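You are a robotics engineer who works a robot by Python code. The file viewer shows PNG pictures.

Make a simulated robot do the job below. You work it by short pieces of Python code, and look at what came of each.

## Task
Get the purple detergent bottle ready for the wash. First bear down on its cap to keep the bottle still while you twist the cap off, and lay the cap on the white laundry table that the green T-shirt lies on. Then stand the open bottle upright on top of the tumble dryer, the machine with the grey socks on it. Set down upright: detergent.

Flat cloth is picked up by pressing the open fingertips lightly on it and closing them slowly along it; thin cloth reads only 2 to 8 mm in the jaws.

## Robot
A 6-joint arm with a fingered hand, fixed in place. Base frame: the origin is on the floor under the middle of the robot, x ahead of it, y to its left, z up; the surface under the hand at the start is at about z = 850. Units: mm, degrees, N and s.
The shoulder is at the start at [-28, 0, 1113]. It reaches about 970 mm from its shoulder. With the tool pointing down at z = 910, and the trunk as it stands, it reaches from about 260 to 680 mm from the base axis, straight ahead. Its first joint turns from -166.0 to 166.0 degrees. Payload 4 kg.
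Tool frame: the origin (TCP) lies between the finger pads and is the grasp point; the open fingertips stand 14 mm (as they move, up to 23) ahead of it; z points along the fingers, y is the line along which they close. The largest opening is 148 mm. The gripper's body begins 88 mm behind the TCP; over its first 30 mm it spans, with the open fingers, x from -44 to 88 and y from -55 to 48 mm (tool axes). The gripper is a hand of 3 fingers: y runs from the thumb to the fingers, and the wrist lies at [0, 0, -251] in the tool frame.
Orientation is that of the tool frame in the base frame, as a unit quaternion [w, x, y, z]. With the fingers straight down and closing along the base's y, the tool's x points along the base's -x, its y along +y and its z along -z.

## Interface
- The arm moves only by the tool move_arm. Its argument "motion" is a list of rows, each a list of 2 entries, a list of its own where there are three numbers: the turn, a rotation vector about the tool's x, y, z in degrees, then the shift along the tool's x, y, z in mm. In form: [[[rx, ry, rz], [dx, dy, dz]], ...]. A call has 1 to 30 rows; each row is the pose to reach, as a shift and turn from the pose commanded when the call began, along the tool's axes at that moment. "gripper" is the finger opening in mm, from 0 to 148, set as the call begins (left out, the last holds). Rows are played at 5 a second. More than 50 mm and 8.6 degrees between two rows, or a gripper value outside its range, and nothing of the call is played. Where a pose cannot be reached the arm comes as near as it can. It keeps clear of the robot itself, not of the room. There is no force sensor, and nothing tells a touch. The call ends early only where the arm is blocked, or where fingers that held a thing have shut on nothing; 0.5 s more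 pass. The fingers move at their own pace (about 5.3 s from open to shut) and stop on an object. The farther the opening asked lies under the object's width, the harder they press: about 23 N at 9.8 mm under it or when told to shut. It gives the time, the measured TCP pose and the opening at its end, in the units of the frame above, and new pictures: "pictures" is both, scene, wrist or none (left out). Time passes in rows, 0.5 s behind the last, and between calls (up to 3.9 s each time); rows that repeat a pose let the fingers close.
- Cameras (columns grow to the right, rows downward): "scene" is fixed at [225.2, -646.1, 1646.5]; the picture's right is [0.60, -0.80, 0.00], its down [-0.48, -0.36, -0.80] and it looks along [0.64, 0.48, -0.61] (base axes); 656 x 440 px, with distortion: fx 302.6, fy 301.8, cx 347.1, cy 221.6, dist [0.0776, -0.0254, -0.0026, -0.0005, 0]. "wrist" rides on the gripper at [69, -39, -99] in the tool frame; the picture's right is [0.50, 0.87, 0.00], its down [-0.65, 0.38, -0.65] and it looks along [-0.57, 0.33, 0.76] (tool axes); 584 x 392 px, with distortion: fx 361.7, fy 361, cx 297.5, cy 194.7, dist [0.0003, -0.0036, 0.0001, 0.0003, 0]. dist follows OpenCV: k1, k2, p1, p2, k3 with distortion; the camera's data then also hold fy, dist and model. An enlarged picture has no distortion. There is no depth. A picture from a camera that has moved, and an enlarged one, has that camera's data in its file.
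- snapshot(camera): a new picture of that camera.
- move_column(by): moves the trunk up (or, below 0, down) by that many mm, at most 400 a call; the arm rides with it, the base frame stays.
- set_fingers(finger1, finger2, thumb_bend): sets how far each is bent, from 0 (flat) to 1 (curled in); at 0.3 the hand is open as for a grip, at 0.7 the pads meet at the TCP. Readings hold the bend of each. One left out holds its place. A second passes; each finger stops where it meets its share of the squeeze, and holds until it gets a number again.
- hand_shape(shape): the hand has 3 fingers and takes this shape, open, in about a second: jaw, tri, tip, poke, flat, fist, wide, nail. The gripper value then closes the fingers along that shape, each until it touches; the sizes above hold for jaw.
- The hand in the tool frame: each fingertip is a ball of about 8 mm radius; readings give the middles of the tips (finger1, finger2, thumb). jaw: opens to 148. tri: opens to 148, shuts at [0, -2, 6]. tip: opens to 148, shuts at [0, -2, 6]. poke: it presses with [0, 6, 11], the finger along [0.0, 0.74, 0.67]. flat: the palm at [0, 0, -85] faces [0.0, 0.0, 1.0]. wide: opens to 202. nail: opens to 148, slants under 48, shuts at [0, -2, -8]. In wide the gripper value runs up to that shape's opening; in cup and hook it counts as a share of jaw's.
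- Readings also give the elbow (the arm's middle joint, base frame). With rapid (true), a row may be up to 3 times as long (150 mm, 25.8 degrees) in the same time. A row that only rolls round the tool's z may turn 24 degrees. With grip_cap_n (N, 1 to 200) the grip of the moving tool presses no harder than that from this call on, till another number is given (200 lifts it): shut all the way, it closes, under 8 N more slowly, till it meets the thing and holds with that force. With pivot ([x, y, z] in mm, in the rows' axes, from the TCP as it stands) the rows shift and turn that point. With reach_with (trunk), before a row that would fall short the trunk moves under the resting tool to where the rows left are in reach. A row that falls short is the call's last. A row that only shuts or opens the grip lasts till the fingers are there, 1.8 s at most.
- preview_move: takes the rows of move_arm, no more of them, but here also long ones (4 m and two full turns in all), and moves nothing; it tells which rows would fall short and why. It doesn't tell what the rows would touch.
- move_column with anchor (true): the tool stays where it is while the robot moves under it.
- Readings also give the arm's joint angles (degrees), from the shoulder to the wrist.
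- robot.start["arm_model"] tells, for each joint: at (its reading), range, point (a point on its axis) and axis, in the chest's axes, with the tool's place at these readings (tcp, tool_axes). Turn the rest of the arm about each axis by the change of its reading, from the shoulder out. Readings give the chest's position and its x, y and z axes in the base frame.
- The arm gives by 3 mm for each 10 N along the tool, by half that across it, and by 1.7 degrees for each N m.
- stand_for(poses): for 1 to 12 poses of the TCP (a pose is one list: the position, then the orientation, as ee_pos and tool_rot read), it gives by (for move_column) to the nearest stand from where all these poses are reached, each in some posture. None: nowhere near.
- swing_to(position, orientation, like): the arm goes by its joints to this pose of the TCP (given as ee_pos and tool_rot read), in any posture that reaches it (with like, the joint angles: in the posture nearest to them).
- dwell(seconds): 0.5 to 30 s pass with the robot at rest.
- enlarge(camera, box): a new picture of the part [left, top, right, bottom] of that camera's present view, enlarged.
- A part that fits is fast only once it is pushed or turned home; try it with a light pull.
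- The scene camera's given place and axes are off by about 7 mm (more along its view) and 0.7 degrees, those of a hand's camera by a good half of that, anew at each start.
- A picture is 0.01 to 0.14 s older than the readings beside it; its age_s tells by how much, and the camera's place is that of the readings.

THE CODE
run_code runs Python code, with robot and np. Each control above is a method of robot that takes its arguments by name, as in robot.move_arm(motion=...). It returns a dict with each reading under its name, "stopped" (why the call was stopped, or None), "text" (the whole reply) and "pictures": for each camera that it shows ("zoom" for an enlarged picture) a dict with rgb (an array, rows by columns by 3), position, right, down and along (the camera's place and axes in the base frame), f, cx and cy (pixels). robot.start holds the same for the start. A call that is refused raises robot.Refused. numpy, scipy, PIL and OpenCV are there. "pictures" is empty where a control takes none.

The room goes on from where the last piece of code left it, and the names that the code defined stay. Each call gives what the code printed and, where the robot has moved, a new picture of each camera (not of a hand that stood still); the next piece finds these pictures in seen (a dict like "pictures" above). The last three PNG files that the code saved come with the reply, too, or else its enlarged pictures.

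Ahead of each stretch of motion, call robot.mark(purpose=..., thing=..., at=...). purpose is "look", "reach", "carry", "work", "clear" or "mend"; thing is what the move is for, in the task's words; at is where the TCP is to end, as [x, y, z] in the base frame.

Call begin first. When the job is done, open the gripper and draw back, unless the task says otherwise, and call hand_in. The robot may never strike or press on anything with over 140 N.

Request:
begin()

```text
The code runs in /workdir/runs/start0.
time_s: 0.0
ee_pos: [343.3, 32.1, 1369.4]
tool_rot: [0.001, 0.001, 1.0, 0.001]
finger_gap: 147.7
shape: jaw
bend: [0.3, 0.3, 0.3]
fingertips: [[69.7, 41.2, 5.7], [-71.3, 40.9, 6.3], [-0.3, -81.7, 6.6]]
joint angles: [-6.0, -6.1, 0.0, 71.4, -0.8, 106.3, -84.2]
elbow: [25.8, -0.6, 1484.4]
trunk travel left (down, up): [-264.0, 53.0]
chest position: [-56.6, -0.3, 1118.6]
chest axes: [[0.9897, 0.0004, -0.143], [-0.0004, 1.0, 0.0], [0.143, 0.0001, 0.9897]]
at 0 s; pictures: scene, wrist
```

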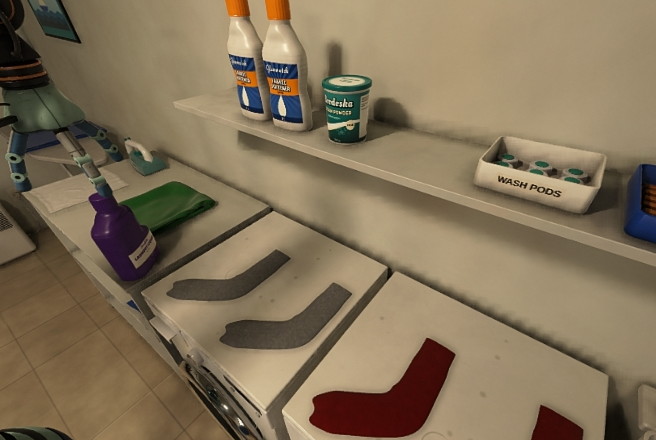

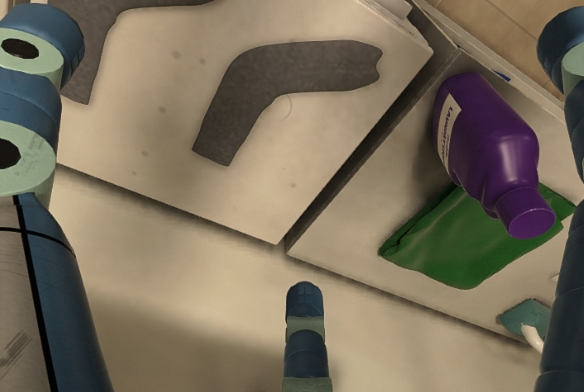

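```python
s=robot.start
for k,v in s.items():
    if k!='pictures': print(k, v)
for c,p in s['pictures'].items():
    print(c,{k:v for k,v in p.items() if k!='rgb'})
import inspect
print([m for m in dir(robot) if not m.startswith('_')])
z1=robot.enlarge(camera='scene',box=[60,170,210,300])
z2=robot.enlarge(camera='wrist',box=[400,50,584,260])
print(z1['text']); print({k:v for k,v in z1['pictures']['zoom'].items() if k!='rgb'})
print({k:v for k,v in z2['pictures']['zoom'].items() if k!='rgb'})
```

```text
stopped None
text time_s: 0.0
ee_pos: [343.3, 32.1, 1369.4]
tool_rot: [0.001, 0.001, 1.0, 0.001]
finger_gap: 147.7
shape: jaw
bend: [0.3, 0.3, 0.3]
fingertips: [[69.7, 41.2, 5.7], [-71.3, 40.9, 6.3], [-0.3, -81.7, 6.6]]
joint angles: [-6.0, -6.1, 0.0, 71.4, -0.8, 106.3, -84.2]
elbow: [25.8, -0.6, 1484.4]
trunk travel left (down, up): [-264.0, 53.0]
chest position: [-56.6, -0.3, 1118.6]
chest axes: [[0.9897, 0.0004, -0.143], [-0.0004, 1.0, 0.0], [0.143, 0.0001, 0.9897]]
time_s 0.0
ee_pos [343.3, 32.1, 1369.4]
tool_rot [0.001, 0.001, 1.0, 0.001]
finger_gap 147.7
shape jaw
bend [0.3, 0.3, 0.3]
fingertips [[69.7, 41.2, 5.7], [-71.3, 40.9, 6.3], [-0.3, -81.7, 6.6]]
joint angles [-6.0, -6.1, 0.0, 71.4, -0.8, 106.3, -84.2]
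elbow [25.8, -0.6, 1484.4]
trunk travel left (down, up) [-264.0, 53.0]
chest position [-56.6, -0.3, 1118.6]
chest axes [[0.9897, 0.0004, -0.143], [-0.0004, 1.0, 0.0], [0.143, 0.0001, 0.9897]]
arm_model {'at': [-6.04, -6.07, 0.0, 71.41, -0.84, 106.34, -84.15], 'range': [[-164.0, 164.0], [-84.0, 118.0], [0.0, 0.0], [2.0, 147.0], [-164.0, 164.0], [-115.0, 115.0], [-172.0, 172.0]], 'point': [[30.0, 0.0, -167.5], [30.0, 0.0, 0.0], [18.2, -1.2, 111.7], [28.2, -0.2, 376.3], [112.4, 8.7, 457.0], [324.8, 31.2, 555.1], [335.0, 31.3, 485.8]], 'axis': [[0.0, 0.0, -1.0], [-0.1052, 0.9944, 0.0], [0.0, 0.0, 0.0], [-0.1052, 0.9944, 0.0], [0.9038, 0.0956, 0.4172], [-0.0991, 0.995, -0.0133], [0.1453, 0.0013, -0.9894]], 'slides': [False, False, False, False, False, False, False], 'tcp': [361.2, 31.5, 307.0], 'tool_axes': [[-0.9894, 0.0019, -0.1453], [0.0017, 1.0, 0.0015], [0.1453, 0.0013, -0.9894]]}
scene {'position': array([ 225.2, -646.1, 1646.5]), 'right': array([ 0.6004, -0.7997,  0.    ]), 'down': array([-0.485 , -0.3642, -0.7951]), 'along': array([ 0.6358,  0.4774, -0.6065]), 'f': 302.6, 'cx': 347.1, 'cy': 221.6, 'fy': 301.8, 'dist': array([ 0.0776, -0.0254, -0.0026, -0.0005,  0.    ]), 'model': 'radial', 'age_s': 0.095}
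wrist {'position': array([ 276.1,   -9.5, 1469.4]), 'right': array([-4.987e-01,  8.668e-01, -1.000e-04]), 'down': array([0.6552, 0.377 , 0.6547]), 'along': array([ 0.5675,  0.3264, -0.7559]), 'f': 361.7, 'cx': 297.5, 'cy': 194.7, 'fy': 361.0, 'dist': array([ 0.0003, -0.0036,  0.0001,  0.0003,  0.    ]), 'model': 'radial', 'age_s': 0.095}
['Refused', 'start']
3.46 times; it has an f, cx and cy of its own
{'position': array([ 225.2, -646.1, 1646.5]), 'right': array([ 0.6004, -0.7997,  0.    ]), 'down': array([-0.485 , -0.3642, -0.7951]), 'along': array([ 0.6358,  0.4774, -0.6065]), 'f': 1048.2, 'cx': 1035.7, 'cy': 175.3, 'age_s': 0.095}
{'position': array([ 276.1,   -9.5, 1469.4]), 'right': array([-4.987e-01,  8.668e-01, -1.000e-04]), 'down': array([0.6552, 0.377 , 0.6547]), 'along': array([ 0.5675,  0.3264, -0.7559]), 'f': 672.0, 'cx': 24.0, 'cy': 269.7, 'age_s': 0.095}
at 0 s; pictures: 002_zoom.png, 003_zoom.png
```

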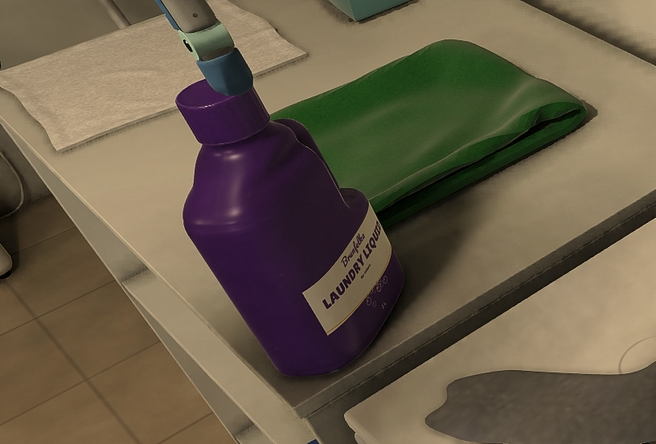

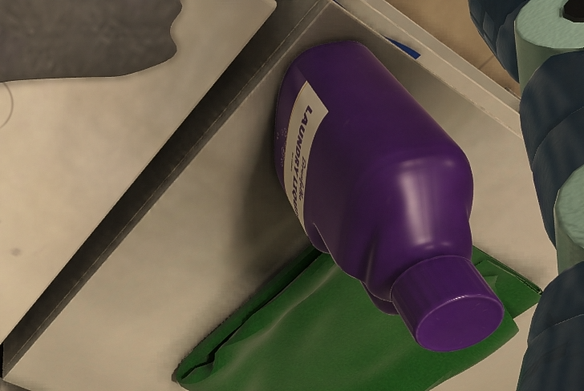

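```python
import cv2
from PIL import Image
from scipy.spatial.transform import Rotation as Rot
np.set_printoptions(precision=1,suppress=True)
def ray(p,u,v):
    fy=p.get('fy',p['f'])
    if 'dist' in p:
        K=np.array([[p['f'],0,p['cx']],[0,fy,p['cy']],[0,0,1]])
        x,y=cv2.undistortPoints(np.array([[[u,v]]],float),K,np.array(p['dist']))[0,0]
    else:
        x=(u-p['cx'])/p['f'];y=(v-p['cy'])/fy
    d=x*np.array(p['right'])+y*np.array(p['down'])+np.array(p['along'])
    return np.array(p['position'],float),d/np.linalg.norm(d)
def onz(p,u,v,z):
    o,d=ray(p,u,v); return o+d*(z-o[2])/d[2]
def tri(*obs):
    A=np.zeros((3,3));b=np.zeros(3);R=[]
    for p,u,v in obs:
        o,d=ray(p,u,v);M=np.eye(3)-np.outer(d,d);A+=M;b+=M@o;R.append((o,M))
    X=np.linalg.solve(A,b)
    return X,[round(float(np.linalg.norm(M@(X-o))),1) for o,M in R]
def proj(p,X):
    X=np.atleast_2d(X)-np.array(p['position'])
    c=np.stack([X@np.array(p['right']),X@np.array(p['down']),X@np.array(p['along'])],1)
    fy=p.get('fy',p['f'])
    K=np.array([[p['f'],0,p['cx']],[0,fy,p['cy']],[0,0,1]])
    return cv2.projectPoints(c,np.zeros(3),np.zeros(3),K,np.array(p.get('dist',np.zeros(5)),float))[0][:,0]
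S0=robot.start['pictures']['scene'];W0=robot.start['pictures']['wrist']
Z1=z1['pictures']['zoom'];Z2=z2['pictures']['zoom']
Z3=robot.enlarge(camera='scene',box=[60,175,170,249])['pictures']['zoom']
Z4=robot.enlarge(camera='wrist',box=[470,175,570,245])['pictures']['zoom']
Z5=robot.enlarge(camera='scene',box=[0,120,290,320])['pictures']['zoom']
```

```text
at 0 s; pictures: 004_zoom.png, 005_zoom.png, 006_zoom.png
```

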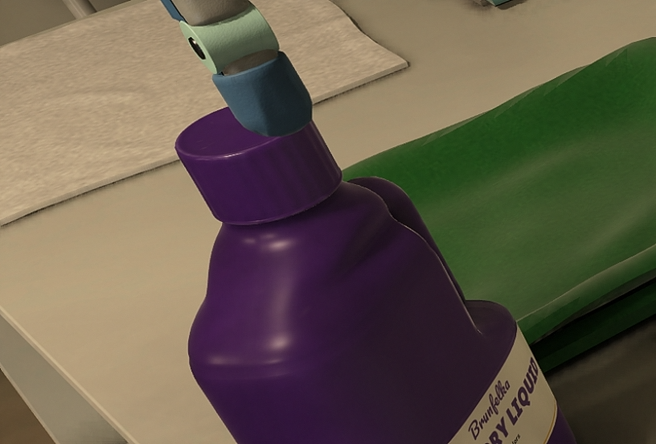

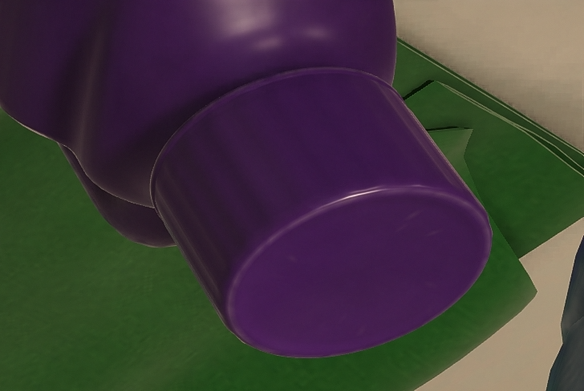

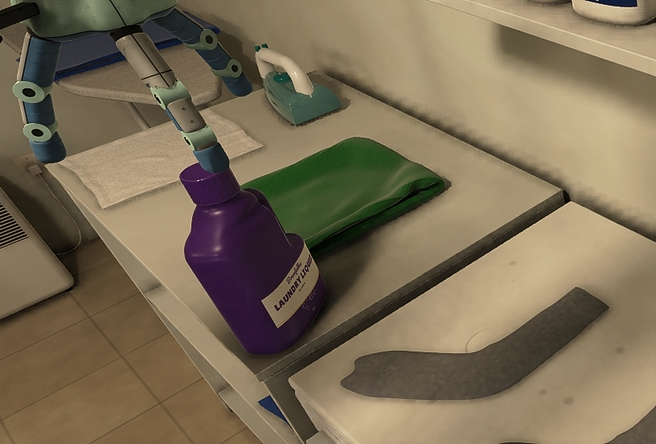

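```python
print('cap top',tri((Z3,244,130),(Z4,360,271)))
print('table near corner',tri((Z1,297,408),(Z2,330,-2)))
print('table far corner',tri((Z5,563,191),(W0,286,254)))
print('dryer far left corner',tri((Z5,571,201),(W0,279,245)))
print('dryer near left corner',tri((Z1,346,415),(Z2,276,3)))
print('sock cuff1',tri((Z5,577,287),(W0,229,166)))
print('sock cuff2',tri((Z5,609,307),(W0,192,149)))
print('shirt corner',tri((Z1,587,112),(Z2,173,378)))
ee=np.array([343.3,32.1,1369.4])
for t in [[69.7, 41.2, 5.7], [-71.3, 40.9, 6.3], [-0.3, -81.7, 6.6]]:
    print(proj(Z5,ee+np.array(t)*[-1,1,-1]))
for nm,uv in dict(a=(297,408),b=(280,374),c=(330,372),d=(375,340),e=(405,285)).items(): print(nm,onz(Z1,*uv,850))
for nm,uv in dict(a=(330,0),b=(360,42),c=(310,47),d=(280,90),e=(275,150)).items(): print(nm,onz(Z2,*uv,850))
Z6=robot.enlarge(camera='scene',box=[120,195,420,420])['pictures']['zoom']
Z7=robot.enlarge(camera='wrist',box=[260,0,584,392])['pictures']['zoom']
```

```text
cap top (array([ 420.4,  438.2, 1126.6]), [0.1, 0.1])
table near corner (array([327.6, 338.8, 843.5]), [5.3, 5.3])
table far corner (array([938.9, 336.4, 848.4]), [0.7, 0.7])
dryer far left corner (array([935.3, 312.4, 832.8]), [2.7, 2.7])
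dryer near left corner (array([355.6, 305.8, 831. ]), [3.8, 3.8])
sock cuff1 (array([751.6,  93.3, 846.2]), [4.1, 4.1])
sock cuff2 (array([746.8,  10. , 850.1]), [4.5, 4.5])
shirt corner (array([792. , 522.2, 871.8]), [0.7, 0.7])
[[ 57.4 149.5]]
[[243.5  88. ]]
[[218.5 162.3]]
a [332.  330.6 850. ]
b [342.  389.9 850. ]
c [373.4 352.5 850. ]
d [422.5 360.4 850. ]
e [483.6 416.9 850. ]
a [323.2 337.  850. ]
b [337.  390.9 850. ]
c [364.  353.6 850. ]
d [410.7 360.3 850. ]
e [463.9 404.4 850. ]
at 0 s; pictures: 007_zoom.png, 008_zoom.png
```

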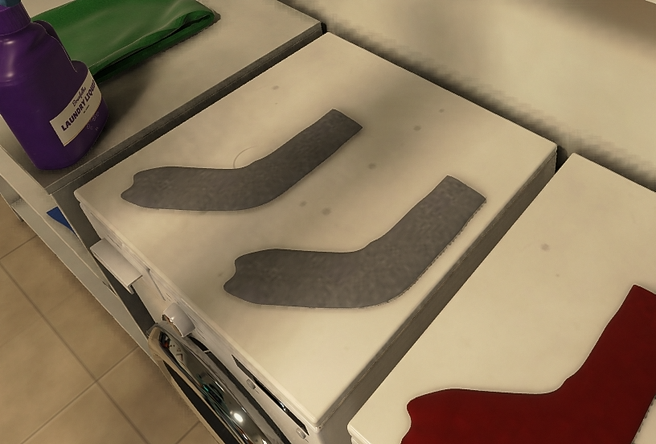

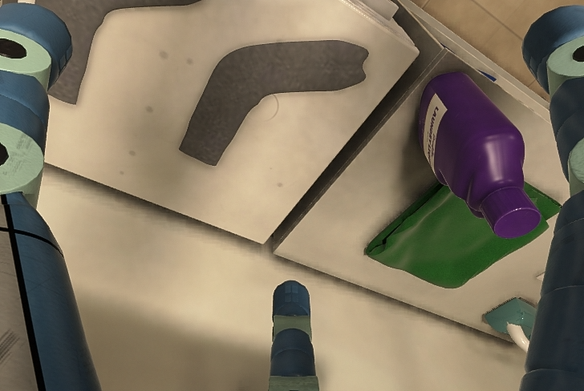

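```python
def topmap(p,z,x0=250,x1=1000,y0=-350,y1=1000,s=0.8,grid=100):
    xs=np.arange(x1,x0,-1/s);ys=np.arange(y1,y0,-1/s)
    X,Y=np.meshgrid(xs,ys,indexing='ij')
    P=np.stack([X.ravel(),Y.ravel(),np.full(X.size,z)],1)
    uv=proj(p,P).reshape(X.shape+(2,)).astype(np.float32)
    dep=((P-p['position'])@p['along']).reshape(X.shape); uv[dep<10]=-9
    im=cv2.remap(np.ascontiguousarray(p['rgb']),uv[...,0],uv[...,1],cv2.INTER_CUBIC)
    for x in range(int(np.ceil(x0/grid)*grid),x1,grid):
        r=int((x1-x)*s);cv2.line(im,(0,r),(im.shape[1],r),(0,255,255),1);cv2.putText(im,str(x),(2,r-2),0,.4,(255,255,0))
    for y in range(int(np.ceil(y0/grid)*grid),y1,grid):
        c=int((y1-y)*s);cv2.line(im,(c,0),(c,im.shape[0]),(0,255,255),1);cv2.putText(im,str(y),(c+2,12),0,.4,(255,255,0))
    return im
Image.fromarray(topmap(S0,850)).save('m1.png')
Image.fromarray(topmap(W0,850)).save('m2.png')
def fitc(P):
    P=np.array(P);A=np.c_[2*P[:,:2],np.ones(len(P))];s=np.linalg.lstsq(A,(P[:,:2]**2).sum(1),rcond=None)[0]
    r=np.sqrt(s[2]+s[0]**2+s[1]**2);return s[:2],round(r,1),np.linalg.norm(P[:,:2]-s[:2],axis=1)-r
pts=[(224,312),(240,265),(290,220),(350,193),(400,185),(460,196),(491,235),(475,283),(420,327),(360,351),(300,357),(250,346)]
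print(fitc([onz(Z4,*p,1126.6) for p in pts]))
pts=[(175,147),(184,127),(205,114),(225,107),(190,157),(215,157),(250,149),(275,140),(312,120)]
print(fitc([onz(Z3,*p,1126.6) for p in pts]))
def circ(c,r,z): 
    a=np.linspace(0,2*np.pi,73);return np.c_[c[0]+r*np.cos(a),c[1]+r*np.sin(a),np.full(73,z)]
def draw(p,curves,col=(0,255,0)):
    im=np.ascontiguousarray(p['rgb']).copy()
    for c in curves: cv2.polylines(im,[np.round(proj(p,c)*8).astype(np.int32)],False,col,1,cv2.LINE_AA,3)
    return im
cs=[circ((420.4,438.2),31,1126.6),circ((420.4,438.2),31,1087)]
a=draw(Z3,cs);b=draw(Z4,cs)
Image.fromarray(np.hstack([a[:390],b[:390]])).save('m3.png')
```

```text
(array([421.7, 438.5]), np.float64(29.8), array([ 0.2, -0.2,  0. ,  0.3,  0.1, -0.4, -0.2,  0.4,  0.1,  0.1, -0.4,
        0. ]))
(array([422.4, 442.8]), np.float64(29.7), array([ 0.8,  0.7, -0. , -1.8,  1.2, -0. , -2. , -1.8,  2.7]))
at 0 s; pictures: m1.png, m2.png, m3.png
```

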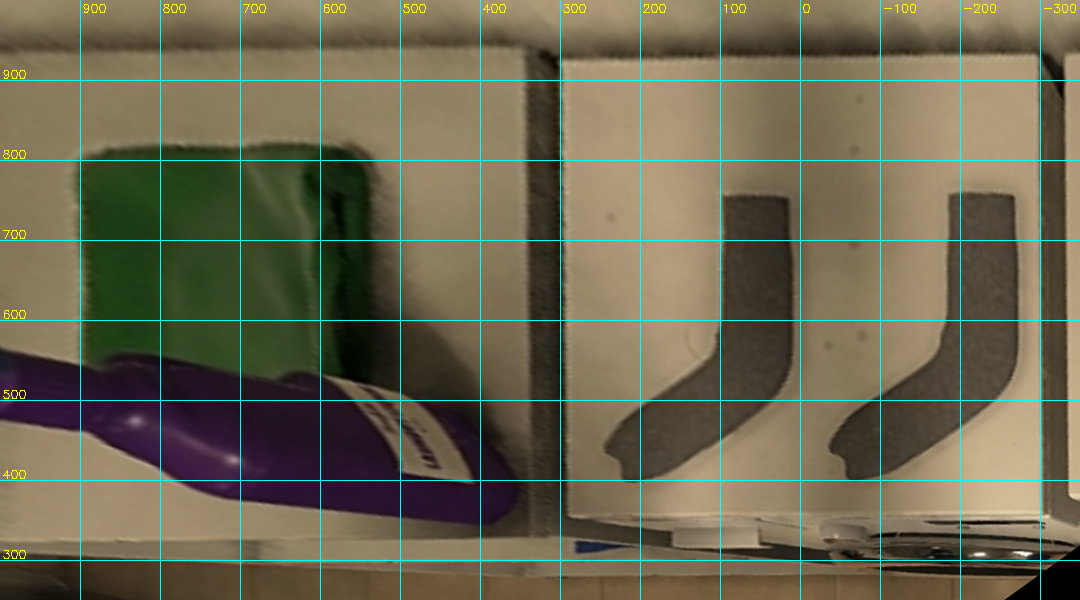

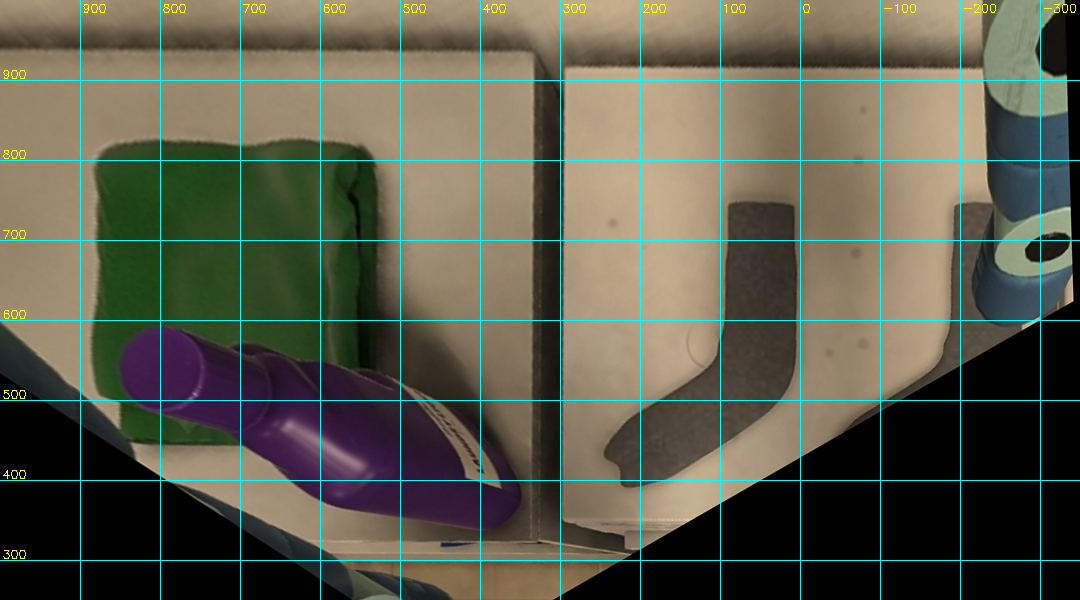

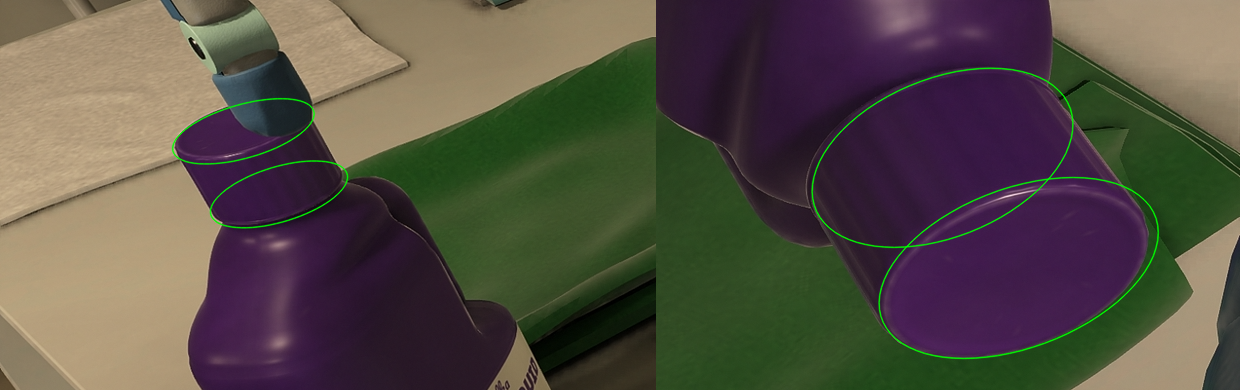

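```python
from scipy.optimize import least_squares
AM=robot.start['arm_model']
def fk(q,st):
    R=np.eye(3);t=np.zeros(3);pts=[]
    for i in range(7):
        a=np.array(AM['axis'][i]);p=np.array(AM['point'][i])
        pts.append(R@p+t)
        if np.linalg.norm(a)<.5: continue
        Ri=Rot.from_rotvec(a/np.linalg.norm(a)*np.radians(q[i]-AM['at'][i])).as_matrix()
        t=t+R@(p-Ri@p);R=R@Ri
    C=np.array(st['chest axes']).T;c=np.array(st['chest position'])
    return C@(R@np.array(AM['tcp'])+t)+c, C@R@np.array(AM['tool_axes']).T,[C@p+c for p in pts]
def ik(P,R,st,q0=None):
    q0=np.array(st['joint angles'] if q0 is None else q0,float)
    def f(q):
        p,r,_=fk(q,st);return np.r_[p-P,300*Rot.from_matrix(r.T@R).as_rotvec(),q[2]]
    s=least_squares(f,q0);return s.x,round(np.linalg.norm(s.fun),1)
RD=np.diag([-1.,1,-1])
def Rd(roll): return RD@Rot.from_euler('z',roll,degrees=True).as_matrix()
def quat(R):
    x,y,z,w=Rot.from_matrix(R).as_quat();return [float(w),float(x),float(y),float(z)]
def Rq(q): return Rot.from_quat([q[1],q[2],q[3],q[0]]).as_matrix()
st=robot.start
print(fk(st['joint angles'],st)[0])
for P in [(421.5,439,1122),(421.5,439,1200),(385,600,885),(385,630,885),(600,410,885),(640,430,885),(600,-82,1120),(600,-82,1170)]:
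    q,e=ik(np.array(P,float),Rd(0),st)
    print(P,q,e,'elbow',fk(q,st)[2][3],'|',robot.stand_for(poses=[list(P)+quat(Rd(0))])['text'])
# shelf: wall at x~950
for z in (1200,1250,1300,1350):
    print(z,onz(S0,173,102,z),onz(S0,225,90,z),onz(S0,655,252,z),onz(S0,450,137,z))
pts=[(150,190),(160,150),(200,108),(250,80),(310,67),(360,72),(390,86)]
for z in (1084,1086,1088,1090): print(z,fitc([onz(Z4,*p,z) for p in pts]))
```

```text
[ 344.8   31.3 1371. ]
(421.5, 439, 1122) [-47.2  36.6  -0.   52.8  -6.   85.1 -42.6] 0.0 elbow [ 183.4  185.7 1364.9] | by: 0.0
(421.5, 439, 1200) [-48.   40.4   0.   32.8  -6.2 101.2 -43.5] 0.0 elbow [ 190.2  201.4 1346.3] | by: None
(385, 600, 885) [-56.   77.9   0.   12.1  -6.8  85.  -33.7] 3.3 elbow [ 185.9  309.8 1125.4] | by: None
(385, 630, 885) [-57.3  78.1   0.   12.1  -7.   82.6 -32.4] 22.4 elbow [ 178.9  314.6 1125. ] | by: None
(600, 410, 885) [-33.6  75.7   0.   12.1  -4.6  83.  -56.3] 19.6 elbow [ 287.8  205.7 1125.1] | by: None
(640, 430, 885) [-33.2  75.8  -0.   12.1  -4.6  78.7 -56.7] 53.7 elbow [ 289.2  203.6 1124. ] | by: None
(600, -82, 1120) [  8.   35.2   0.   51.2   1.1  85.4 -98. ] 0.0 elbow [ 255.7  -34.5 1360.4] | by: 0.0
(600, -82, 1170) [  8.1  36.8   0.   40.1   1.2  95.  -97.9] 0.0 elbow [ 262.2  -36.  1352.6] | by: None
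1200 [ 944.5  922.7 1200. ] [1229.6  923.8 1200. ] [ 988.5 -864.1 1200. ] [1344.5 -288.9 1200. ]
1250 [ 863.9  747.  1250. ] [1117.1  748.  1250. ] [ 903.1 -839.6 1250. ] [1219.1 -328.9 1250. ]
1300 [ 783.4  571.3 1300. ] [1004.6  572.2 1300. ] [ 817.6 -815.2 1300. ] [1093.8 -368.9 1300. ]
1350 [ 702.8  395.6 1350. ] [ 892.2  396.4 1350. ] [ 732.1 -790.8 1350. ] [ 968.5 -408.9 1350. ]
1084 (array([421.8, 438.5]), np.float64(30.5), array([-0.1,  0.1, -0. ,  0.2, -0.2, -0.3,  0.3]))
1086 (array([421.1, 436.1]), np.float64(30.3), array([-0.1,  0.1, -0. ,  0.2, -0.2, -0.3,  0.3]))
1088 (array([420.3, 433.8]), np.float64(30.2), array([-0.1,  0.1, -0. ,  0.2, -0.2, -0.3,  0.3]))
1090 (array([419.5, 431.5]), np.float64(30.0), array([-0.1,  0.1, -0. ,  0.2, -0.2, -0.3,  0.3]))
at 0 s; pictures: scene, wrist
```

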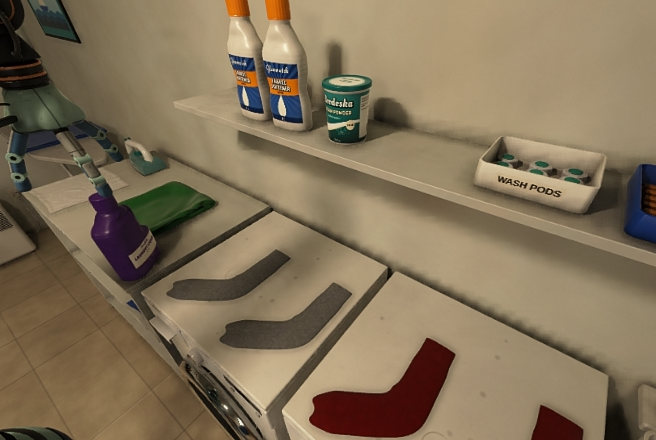

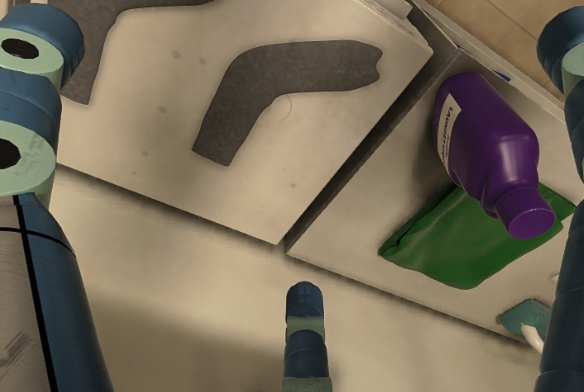

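```python
cmdP=np.array([343.3,32.1,1369.4]);cmdR=Rq([0.001,0.001,1.0,0.001])
def rows(poses):
    return [[np.degrees(Rot.from_matrix(cmdR.T@R).as_rotvec()).tolist(),(cmdR.T@(np.array(P,float)-cmdP)).tolist()] for P,R in poses]
for P in [(421.5,439,1200),(421.5,439,1180),(421.5,439,1160),(385,600,885),(370,570,885),(365,540,885),(560,390,885),(600,410,885),(540,385,885),(600,-82,1150)]:
    print(P,robot.preview_move(motion=rows([(P,Rd(0))]))['text'],robot.stand_for(poses=[list(P)+quat(Rd(0))])['text'])
```

```text
(421.5, 439, 1200) every row is in reach
fingertips at the last pose, as now bent (base frame): [[351.0, 479.0, 1194.0], [493.0, 479.0, 1194.0], [422.0, 356.0, 1194.0]] by: None
(421.5, 439, 1180) every row is in reach
fingertips at the last pose, as now bent (base frame): [[351.0, 479.0, 1174.0], [493.0, 479.0, 1174.0], [422.0, 356.0, 1174.0]] by: None
(421.5, 439, 1160) every row is in reach
fingertips at the last pose, as now bent (base frame): [[351.0, 479.0, 1154.0], [493.0, 479.0, 1154.0], [422.0, 356.0, 1154.0]] by: None
(385, 600, 885) would fall short: row 1 (row 1: the arm is stretched; short by 9.0 mm and 0.0 degrees; the last pose is in reach with the trunk moved by 50.0 mm; with reach_with the robot looks for a place from which the rows are in reach)
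fingertips at the last pose, as now bent (base frame): [[315.0, 640.0, 879.0], [457.0, 640.0, 879.0], [386.0, 517.0, 879.0]] by: None
(370, 570, 885) every row is in reach
fingertips at the last pose, as now bent (base frame): [[300.0, 610.0, 879.0], [442.0, 610.0, 879.0], [371.0, 487.0, 879.0]] by: None
(365, 540, 885) every row is in reach
fingertips at the last pose, as now bent (base frame): [[295.0, 580.0, 879.0], [437.0, 580.0, 879.0], [366.0, 457.0, 879.0]] by: 0.0
(560, 390, 885) every row is in reach
fingertips at the last pose, as now bent (base frame): [[490.0, 430.0, 879.0], [632.0, 430.0, 879.0], [561.0, 307.0, 879.0]] by: None
(600, 410, 885) would fall short: row 1 (row 1: the arm is stretched; short by 44.0 mm and 0.0 degrees; no clear posture reaches the last pose from here; it does with the tool turned by [21.0, -21.0, 0.0] degrees about the base axes; with reach_with the robot looks for a place from which the rows are in reach)
fingertips at the last pose, as now bent (base frame): [[530.0, 450.0, 879.0], [672.0, 450.0, 879.0], [601.0, 327.0, 879.0]] by: None
(540, 385, 885) every row is in reach
fingertips at the last pose, as now bent (base frame): [[470.0, 425.0, 879.0], [612.0, 425.0, 879.0], [541.0, 302.0, 879.0]] by: 0.0
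(600, -82, 1150) every row is in reach
fingertips at the last pose, as now bent (base frame): [[530.0, -42.0, 1145.0], [672.0, -42.0, 1145.0], [601.0, -165.0, 1145.0]] by: None
at 0 s; pictures: scene, wrist
```

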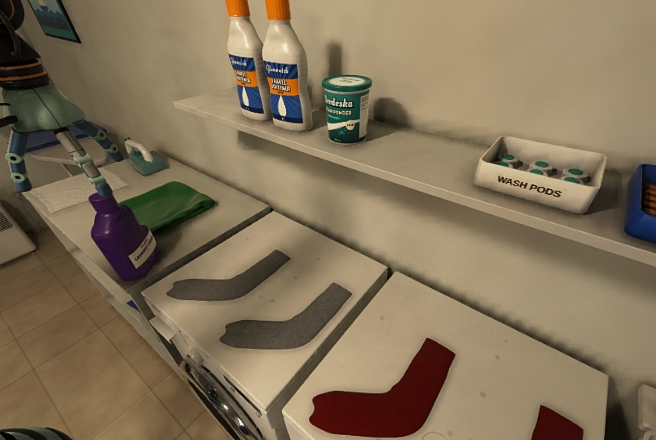

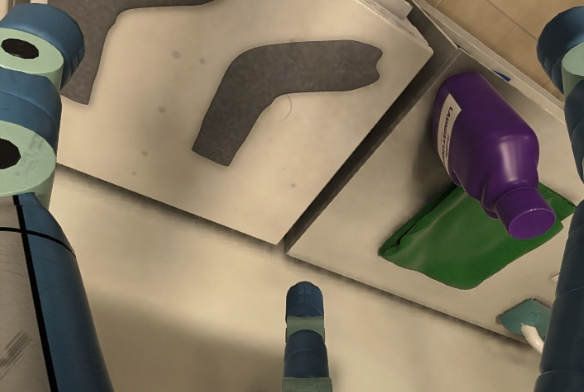

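```python
cmdP=np.array([343.3,32.1,1369.4]);cmdRoll=0.0
def mk(poses):
    R=Rd(cmdRoll)
    return [[[0,0,float(r-cmdRoll)],(R.T@(np.array(P,float)-cmdP)).tolist()] for P,r in poses]
def show(r):
    R=Rq(r['tool_rot'])
    print('t',r['time_s'],'ee',r['ee_pos'],'cmd',cmdP,'d',np.array(r['ee_pos'])-cmdP,'roll cmd',cmdRoll,'rot err',np.degrees(Rot.from_matrix(Rd(cmdRoll).T@R).as_rotvec()).round(2).tolist())
    print(' gap',r['finger_gap'],'bend',r['bend'],'tips',r['fingertips'],'\n q',r['joint angles'],'stopped',r['stopped'],'chest',r['chest position'])
def go(poses,**kw):
    global cmdP,cmdRoll,last
    r=robot.move_arm(motion=mk(poses),**kw)
    cmdP=np.array(poses[-1][0],float);cmdRoll=float(poses[-1][1]);last=r
    show(r)
    if r['stopped']: print(r['text'])
    return r
def ease(n,a=0.2):
    t=np.linspace(0,1,n*50+1);v=np.clip(np.minimum(t,1-t)/a,0,1)
    s=np.r_[0,np.cumsum((v[1:]+v[:-1])/2)];s/=s[-1];return s[50::50]
def bez(C,s):
    C=np.array(C,float);t=np.linspace(0,1,400)[:,None,None];Q=np.repeat(C[None],400,0)
    while Q.shape[1]>1: Q=Q[:,:-1]*(1-t)+Q[:,1:]*t
    Q=Q[:,0];L=np.r_[0,np.cumsum(np.linalg.norm(np.diff(Q,axis=0),axis=1))]
    return np.stack([np.interp(s*L[-1],L,Q[:,i]) for i in range(3)],1)
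s=ease(29,0.13)
path=list(zip(bez([cmdP,(390,250,1310),(421.5,420,1225),(421.5,439,1180)],s),208*s))
print(np.diff(208*s).max())
pv=robot.preview_move(motion=mk(path))['text'];print(pv)
if pv.startswith('every row'):
    robot.mark(purpose='reach',thing='cap of the purple detergent bottle',at=[421.5,439,1180])
    r=go(path,gripper=100)
```

```text
8.244162452558442
every row is in reach
fingertips at the last pose, as now bent (base frame): [[467.0, 369.0, 1175.0], [342.0, 436.0, 1175.0], [462.0, 511.0, 1175.0]]
t 6.1 ee [423.7, 438.4, 1182.3] cmd [ 421.5  439.  1180. ] d [ 2.2 -0.6  2.3] roll cmd 208.0 rot err [0.03, 0.11, 0.02]
 gap 98.0 bend [0.43, 0.43, 0.44] tips [[50.1, 29.6, 6.7], [-50.0, 28.3, 5.8], [-0.6, -57.6, 6.1]] 
 q [-47.6, 38.8, 0.0, 38.9, -6.3, 96.7, 164.6] stopped None chest [-56.6, -0.3, 1118.6]
at 6 s; pictures: scene, wrist
```

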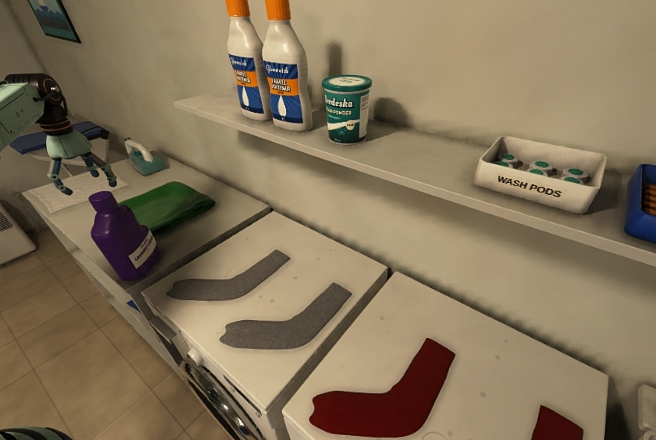

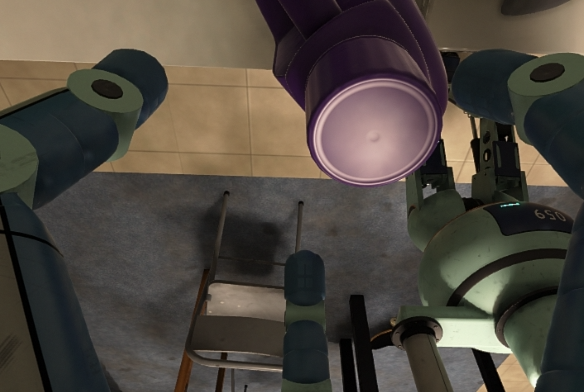

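```python
W1=seen['wrist'];S1=seen['scene']
print({k:v for k,v in W1.items() if k!='rgb'})
print(tri((W1,373,130),(Z4,360,271)), tri((W1,373,130),(Z3,244,130)))
print(proj(W1,[(421.5,439,1126)]))
Rm=Rq(last['tool_rot'])
print(proj(W1,[np.array(last['ee_pos'])+Rm@t for t in np.array(last['fingertips'])]))
Z8=robot.enlarge(camera='wrist',box=[250,20,500,200])['pictures']['zoom']
Z9=robot.enlarge(camera='scene',box=[20,140,200,290])['pictures']['zoom']
print(proj(Z9,[np.array(last['ee_pos'])+Rm@t for t in np.array(last['fingertips'])]))
Z10=robot.enlarge(camera='scene',box=[60,175,170,249])['pictures']['zoom']
```

```text
{'position': array([ 502.2,  441. , 1280.1]), 'right': array([ 0., -1.,  0.]), 'down': array([-0.8, -0. ,  0.7]), 'along': array([-0.7, -0. , -0.8]), 'f': 361.7, 'cx': 297.5, 'cy': 194.7, 'fy': 361.0, 'dist': array([ 0., -0.,  0.,  0.,  0.]), 'model': 'radial', 'age_s': 0.079}
(array([ 417.1,  408.3, 1144.7]), [6.7, 6.7]) (array([ 417.6,  405.2, 1140.5]), [3.4, 3.4])
[[294.7 111.6]]
[[459.8  97.5]
 [295.4 271.8]
 [133.2  99.6]]
[[309.5 128.4]
 [191.  149.2]
 [263.4 100.5]]
at 6 s; pictures: 042_zoom.png, 043_zoom.png, 044_zoom.png
```

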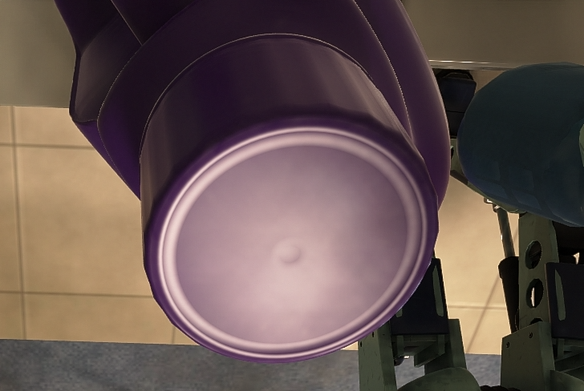

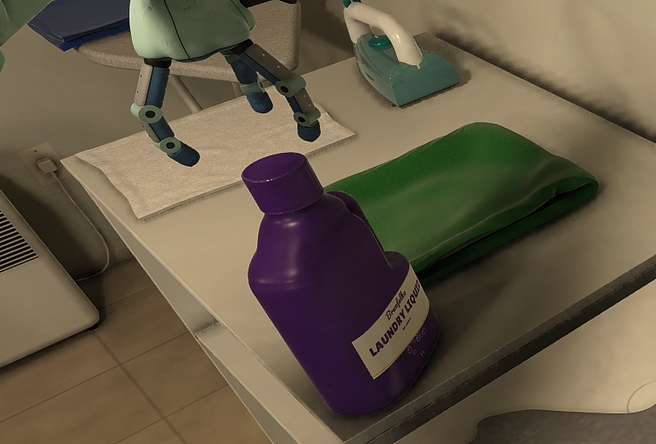

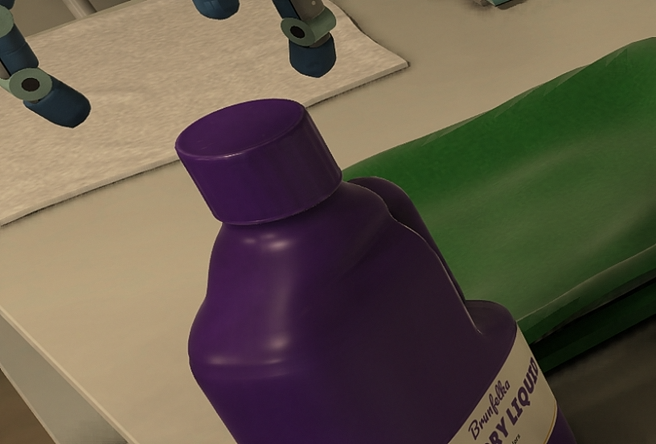

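```python
np.set_printoptions(precision=2,suppress=True)
def corr(p,e):
    B=np.array([p['right'],p['down'],p['along']]).T
    q=dict(p);q['position']=np.array(p['position'])+B@e[:3]
    B2=B@Rot.from_rotvec(np.radians(e[3:])).as_matrix()
    q['right'],q['down'],q['along']=B2.T;return q
def circres(p,pts,c,r,z):
    a=np.linspace(0,2*np.pi,1441);C=proj(p,np.c_[c[0]+r*np.cos(a),c[1]+r*np.sin(a),np.full(len(a),z)])
    out=[]
    for u in pts:
        i=np.argmin(((C[:-1]-u)**2).sum(1));t=C[i+1]-C[i];t/=np.linalg.norm(t);d=np.array(u)-C[i]
        out.append(d[0]*t[1]-d[1]*t[0])
    return np.array(out)
topZ4=[(224,312),(240,265),(290,220),(350,193),(400,185),(460,196),(491,235),(475,283),(420,327),(360,351),(300,357),(250,346)]
botZ4=[(150,190),(160,150),(200,108),(250,80),(310,67),(360,72),(390,86)]
topZ8=[(143,250),(153,296),(181,332),(226,357),(281,363),(338,350),(391,317),(426,270),(439,222),(420,165),(370,125),(300,111),(230,127),(170,180)]
botZ8=[(140,152),(160,97),(205,55),(270,34),(330,45),(365,70)]
topZ10=[(175,147),(186,127),(220,108),(270,98),(296,101),(306,112),(290,131),(250,150),(215,157),(190,157)]
botZ10=[(216,218),(240,224),(280,219),(320,202),(341,181)]
feats=[((Z1,297,408),(Z2,330,-2),0),((Z5,563,191),(W0,286,254),0),((Z5,577,287),(W0,229,166),1),((Z5,609,307),(W0,192,149),1),
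       ((Z6,276,88),(W0,293,185),1),((Z6,372,165),(W0,178,56),1),((Z6,389,127),(W0,160,112),1),((Z6,326,211),(W0,194,-99),9)]
feats=feats[:5]
ee0=np.array([343.3,32.1,1369.4]);ee1=np.array(last['ee_pos'])
tips1=[ee1+Rm@t for t in np.array(last['fingertips'])]
def res(x):
    ew,es=x[:6],x[6:12];c=x[12:14];zt,zb,r,rb,zT,zD=x[14:20]
    o=[ew[:3]/2.5,ew[3:]/.25,es[:3]/[4,4,7],es[3:]/.4,[(zD-850)/4,(zT-850)/15,(r-rb)/.5]]
    o+=[circres(corr(Z4,ew),topZ4,c,r,zt)/4,circres(corr(Z4,ew),botZ4,c,rb,zb)/4,circres(corr(Z8,ew),topZ8,c,r,zt)/4,circres(corr(Z8,ew),botZ8,c,rb,zb)/4,
        circres(corr(Z10,es),topZ10,c,r,zt)/2,circres(corr(Z10,es),botZ10,c,rb,zb)/2]
    for a,b,k in feats:
        z=[zT,zD][k];o.append((onz(corr(a[0],es),a[1],a[2],z)-onz(corr(b[0],ew),b[1],b[2],z))[:2]/4)
    o.append([(proj(corr(W1,ew),tips1[1])[0,0]-304)/2])
    return np.concatenate(o)
x0=np.r_[np.zeros(12),417,407,1142,1100,29,29,850,850]
sol=least_squares(res,x0,diff_step=None,x_scale=1);x=sol.x
print(x[:6],x[6:12],x[12:],sol.cost);print(np.sqrt(np.diag(np.linalg.inv(sol.jac.T@sol.jac))))
print(sol.fun)
ew,es=x[:6],x[6:12]
print(proj(corr(Z9,es),tips1),proj(corr(W1,ew),tips1))
```

```text
[-3.1   1.89  2.57 -0.24 -0.18 -0.12] [ 1.4   0.54 -3.09 -0.04  0.1   0.55] [ 418.99  409.18 1147.41 1107.39   28.09   28.45  853.97  851.29] 8.30182128459427
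[1.03 1.75 1.84 0.18 0.17 0.2  3.59 3.49 5.04 0.19 0.2  0.21 0.81 0.69
 2.49 2.52 0.24 0.38 5.15 3.3 ]
[-1.24  0.75  1.03 -0.97 -0.71 -0.48  0.35  0.13 -0.44 -0.11  0.25  1.36
  0.32  0.26 -0.71  0.16  0.45  0.12 -0.19 -0.06  0.43  0.36 -0.18 -0.
 -0.01  0.31  0.13 -0.2  -0.21 -0.05 -0.18  0.13  0.32 -0.21 -0.33 -0.03
  0.12 -0.08 -0.06 -0.07 -0.12 -0.07 -0.41  0.33  0.61  0.   -0.73 -0.04
  0.02  0.03  0.21  0.03 -0.2  -0.67  0.09  0.24 -0.07  0.34  0.38 -0.14
  0.27  0.13  0.18 -0.23 -0.42  0.21  0.04  0.05  0.03  1.24  0.42 -0.75
 -0.63  0.86  0.22  0.79  0.79  0.26 -0.42 -0.45]
[[306.78 133.88]
 [188.57 155.76]
 [260.43 106.44]] [[475.69  87.51]
 [303.09 267.32]
 [140.94  89.28]]
at 6 s; pictures: none, as the robot has not moved
```

```python
cmdP=np.array(last['ee_pos'])
C=np.array([419.0,409.2])
s=ease(6,0.3)
path=[(p,208) for p in bez([cmdP,(419,409.2,1178),(419,409.2,1170),(419,409.2,1134)],s)]
print([p for p,_ in path])
robot.mark(purpose='reach',thing='cap of the purple detergent bottle',at=[419,409.2,1134])
r=go(path,gripper=80)
Z11=robot.enlarge(camera='scene',box=[20,140,200,290])['pictures']['zoom']
```

```text
[array([ 423.01,  434.13, 1181.6 ]), array([ 421.03,  421.81, 1178.14]), array([ 419.38,  411.55, 1166.94]), array([ 419.03,  409.39, 1151.36]), array([ 419.  ,  409.2 , 1138.38]), array([ 419. ,  409.2, 1134. ])]
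t 7.6 ee [419.9, 408.1, 1132.7] cmd [ 419.   409.2 1134. ] d [ 0.9 -1.1 -1.3] roll cmd 208.0 rot err [0.03, 0.11, -0.09]
 gap 79.9 bend [0.48, 0.48, 0.48] tips [[40.9, 24.1, 6.4], [-41.9, 23.9, 6.2], [-0.3, -48.0, 6.2]] 
 q [-45.4, 31.5, 0.0, 59.5, -6.1, 83.2, 163.7] stopped None chest [-56.7, -0.3, 1118.6]
at 8 s; pictures: scene, wrist, 046_zoom.png
```

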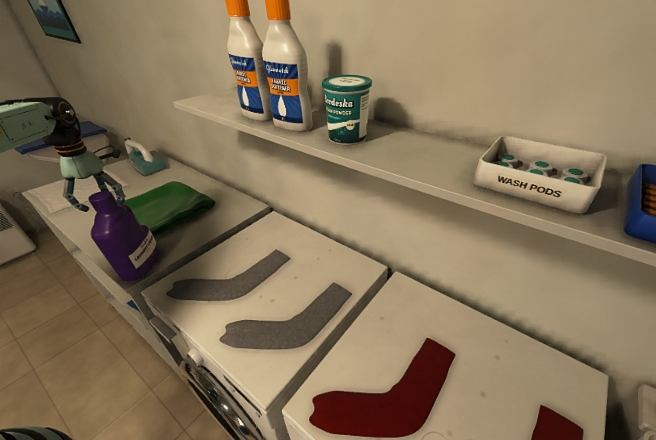

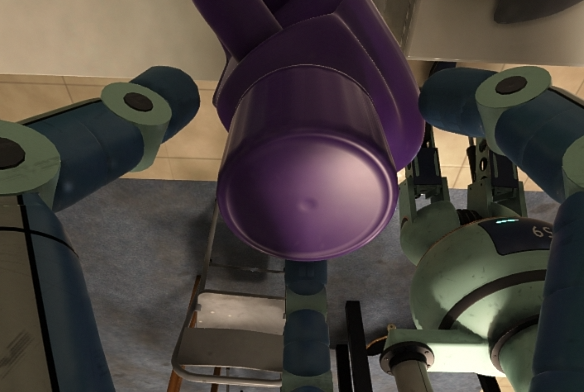

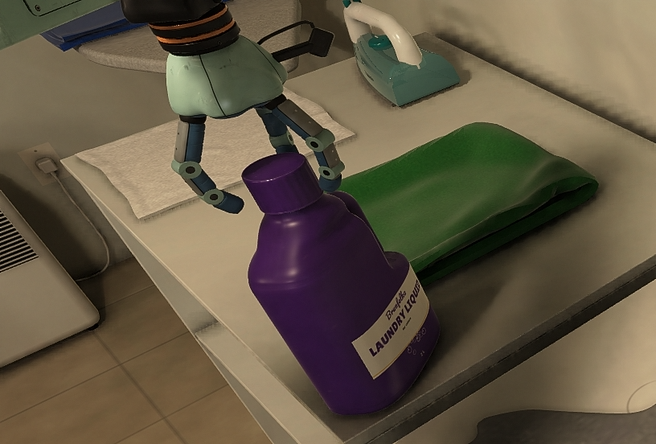

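```python
W2=seen['wrist'];S2=seen['scene']
topW2=[(217,195),(225,225),(255,251),(305,262),(355,251),(388,224),(398,190),(383,157),(350,137),(307,130),(265,138),(232,160)]
botW2=[(235,112),(252,84),(280,69),(307,65),(335,69),(362,85),(378,108)]
def res2(x):
    return np.r_[res(x),circres(corr(W2,x[:6]),topW2,x[12:14],x[16],x[14])/2,circres(corr(W2,x[:6]),botW2,x[12:14],x[17],x[15])/2]
sol=least_squares(res2,x);x2=sol.x;print(x2[:6],x2[6:12],x2[12:],sol.cost)
ew,es=x2[:6],x2[6:12]
cs=[circ(x2[12:14],x2[16],x2[14]),circ(x2[12:14],x2[17],x2[15])]
Image.fromarray(draw(corr(W2,ew),cs)).resize((1168,784)).save('m1.png')
for nm,uv in dict(a=(331,412),b=(352,416),c=(385,408),d=(420,375),e=(441,340)).items(): print(nm,onz(corr(Z9,es),*uv,853))
for nm,uv in dict(b=(360,42),c=(310,47),d=(280,90),e=(275,150)).items(): print(nm,onz(corr(Z2,ew),*uv,853))
```

```text
[-3.47  1.9   2.71 -0.3  -0.11 -0.11] [ 1.45  0.24 -3.4  -0.02  0.1   0.55] [ 419.08  409.26 1148.21 1108.35   27.94   28.86  853.99  851.21] 16.379055045524588
a [344.84 397.69 853.  ]
b [356.41 371.49 853.  ]
c [385.06 353.08 853.  ]
d [436.3  372.94 853.  ]
e [483.2  412.37 853.  ]
b [344.73 387.56 853.  ]
c [371.65 350.59 853.  ]
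d [418.13 357.37 853.  ]
e [471.15 401.48 853.  ]
at 8 s; pictures: m1.png
```

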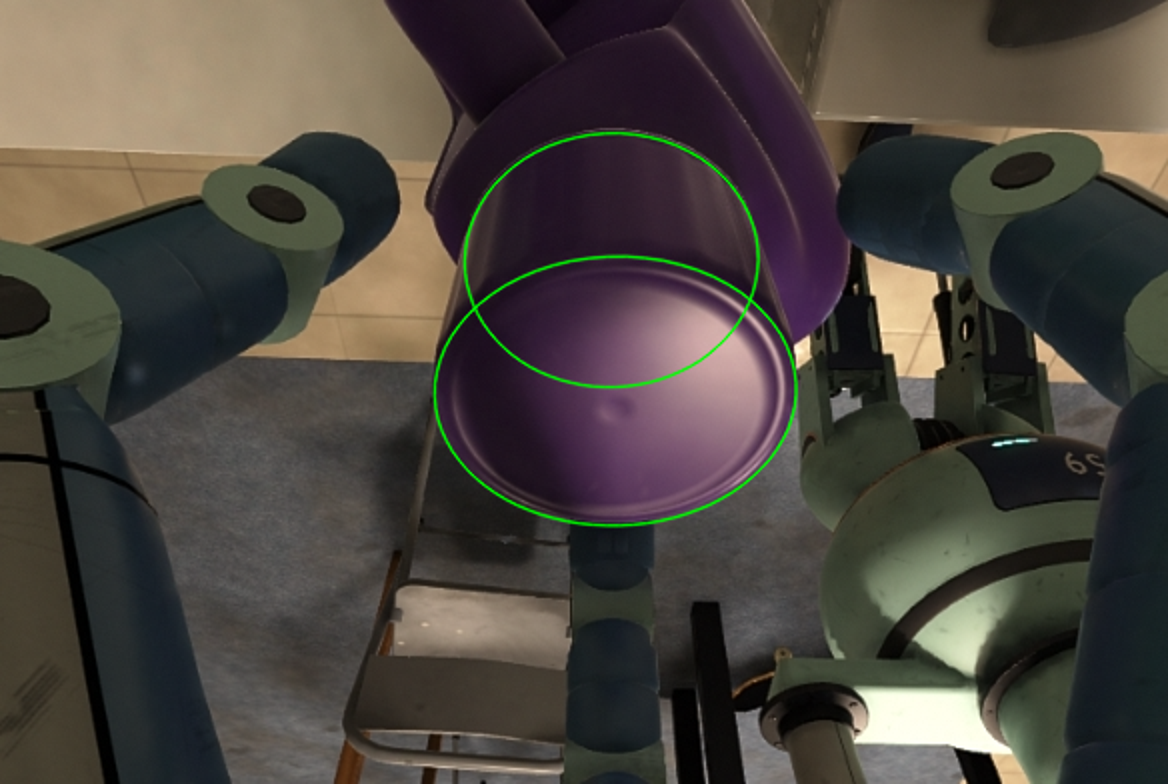

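```python
robot.mark(purpose='reach',thing='cap of the purple detergent bottle',at=cmdP.tolist())
r=go([(cmdP.copy(),208)],gripper=0)
print(r['text'])
Z12=robot.enlarge(camera='scene',box=[20,140,200,290])['pictures']['zoom']
```

```text
t 9.4 ee [420.0, 408.3, 1132.3] cmd [ 419.   409.2 1134. ] d [ 1.  -0.9 -1.7] roll cmd 208.0 rot err [0.03, 0.11, -0.09]
 gap 51.4 bend [0.57, 0.56, 0.56] tips [[29.0, 16.8, 5.7], [-30.4, 17.9, 5.8], [0.0, -33.4, 5.6]] 
 q [-45.4, 31.5, 0.0, 59.6, -6.1, 83.1, 163.8] stopped None chest [-56.5, -0.2, 1118.6]
time_s: 9.4
ee_pos: [420.0, 408.3, 1132.3]
tool_rot: [0.0, 0.97, -0.241, 0.001]
finger_gap: 51.4
shape: jaw
bend: [0.57, 0.56, 0.56]
fingertips: [[29.0, 16.8, 5.7], [-30.4, 17.9, 5.8], [0.0, -33.4, 5.6]]
joint angles: [-45.4, 31.5, 0.0, 59.6, -6.1, 83.1, 163.8]
elbow: [172.9, 165.5, 1387.9]
joints allow a turn about the tool's z of: [0.0, -330.0]
trunk travel left (down, up): [-264.0, 53.0]
chest position: [-56.5, -0.2, 1118.6]
chest axes: [[0.9897, 0.0, -0.1431], [0.0, 1.0, -0.0001], [0.1431, 0.0001, 0.9897]]
at 9 s; pictures: scene, wrist, 049_zoom.png
```

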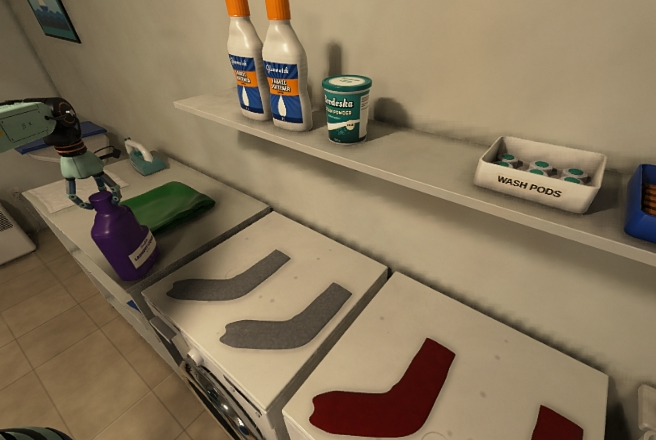

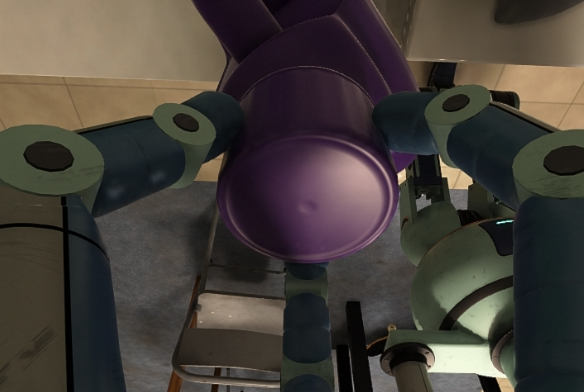

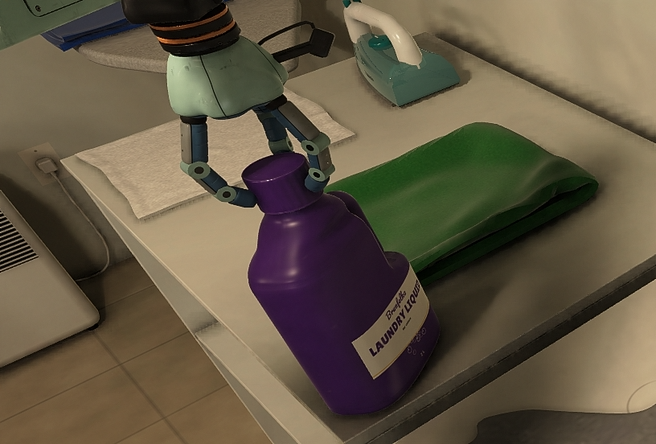

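```python
W3=seen['wrist']
G=cmdP.copy()
robot.mark(purpose='work',thing='cap of the purple detergent bottle',at=(G+[0,0,-8]).tolist())
r=go([(G+[0,0,-d],208) for d in (3,6,8)])
Z13=robot.enlarge(camera='scene',box=[20,140,200,290])['pictures']['zoom']
```

```text
t 10.3 ee [419.4, 409.0, 1130.2] cmd [ 419.   409.2 1126. ] d [ 0.4 -0.2  4.2] roll cmd 208.0 rot err [0.31, 0.28, -0.09]
 gap 51.7 bend [0.58, 0.56, 0.56] tips [[28.3, 14.1, 4.9], [-29.9, 16.8, 5.1], [0.3, -32.0, 4.2]] 
 q [-45.4, 31.4, 0.0, 60.1, -6.1, 82.4, 163.9] stopped None chest [-57.9, -0.9, 1117.3]
at 10 s; pictures: scene, wrist, 052_zoom.png
```

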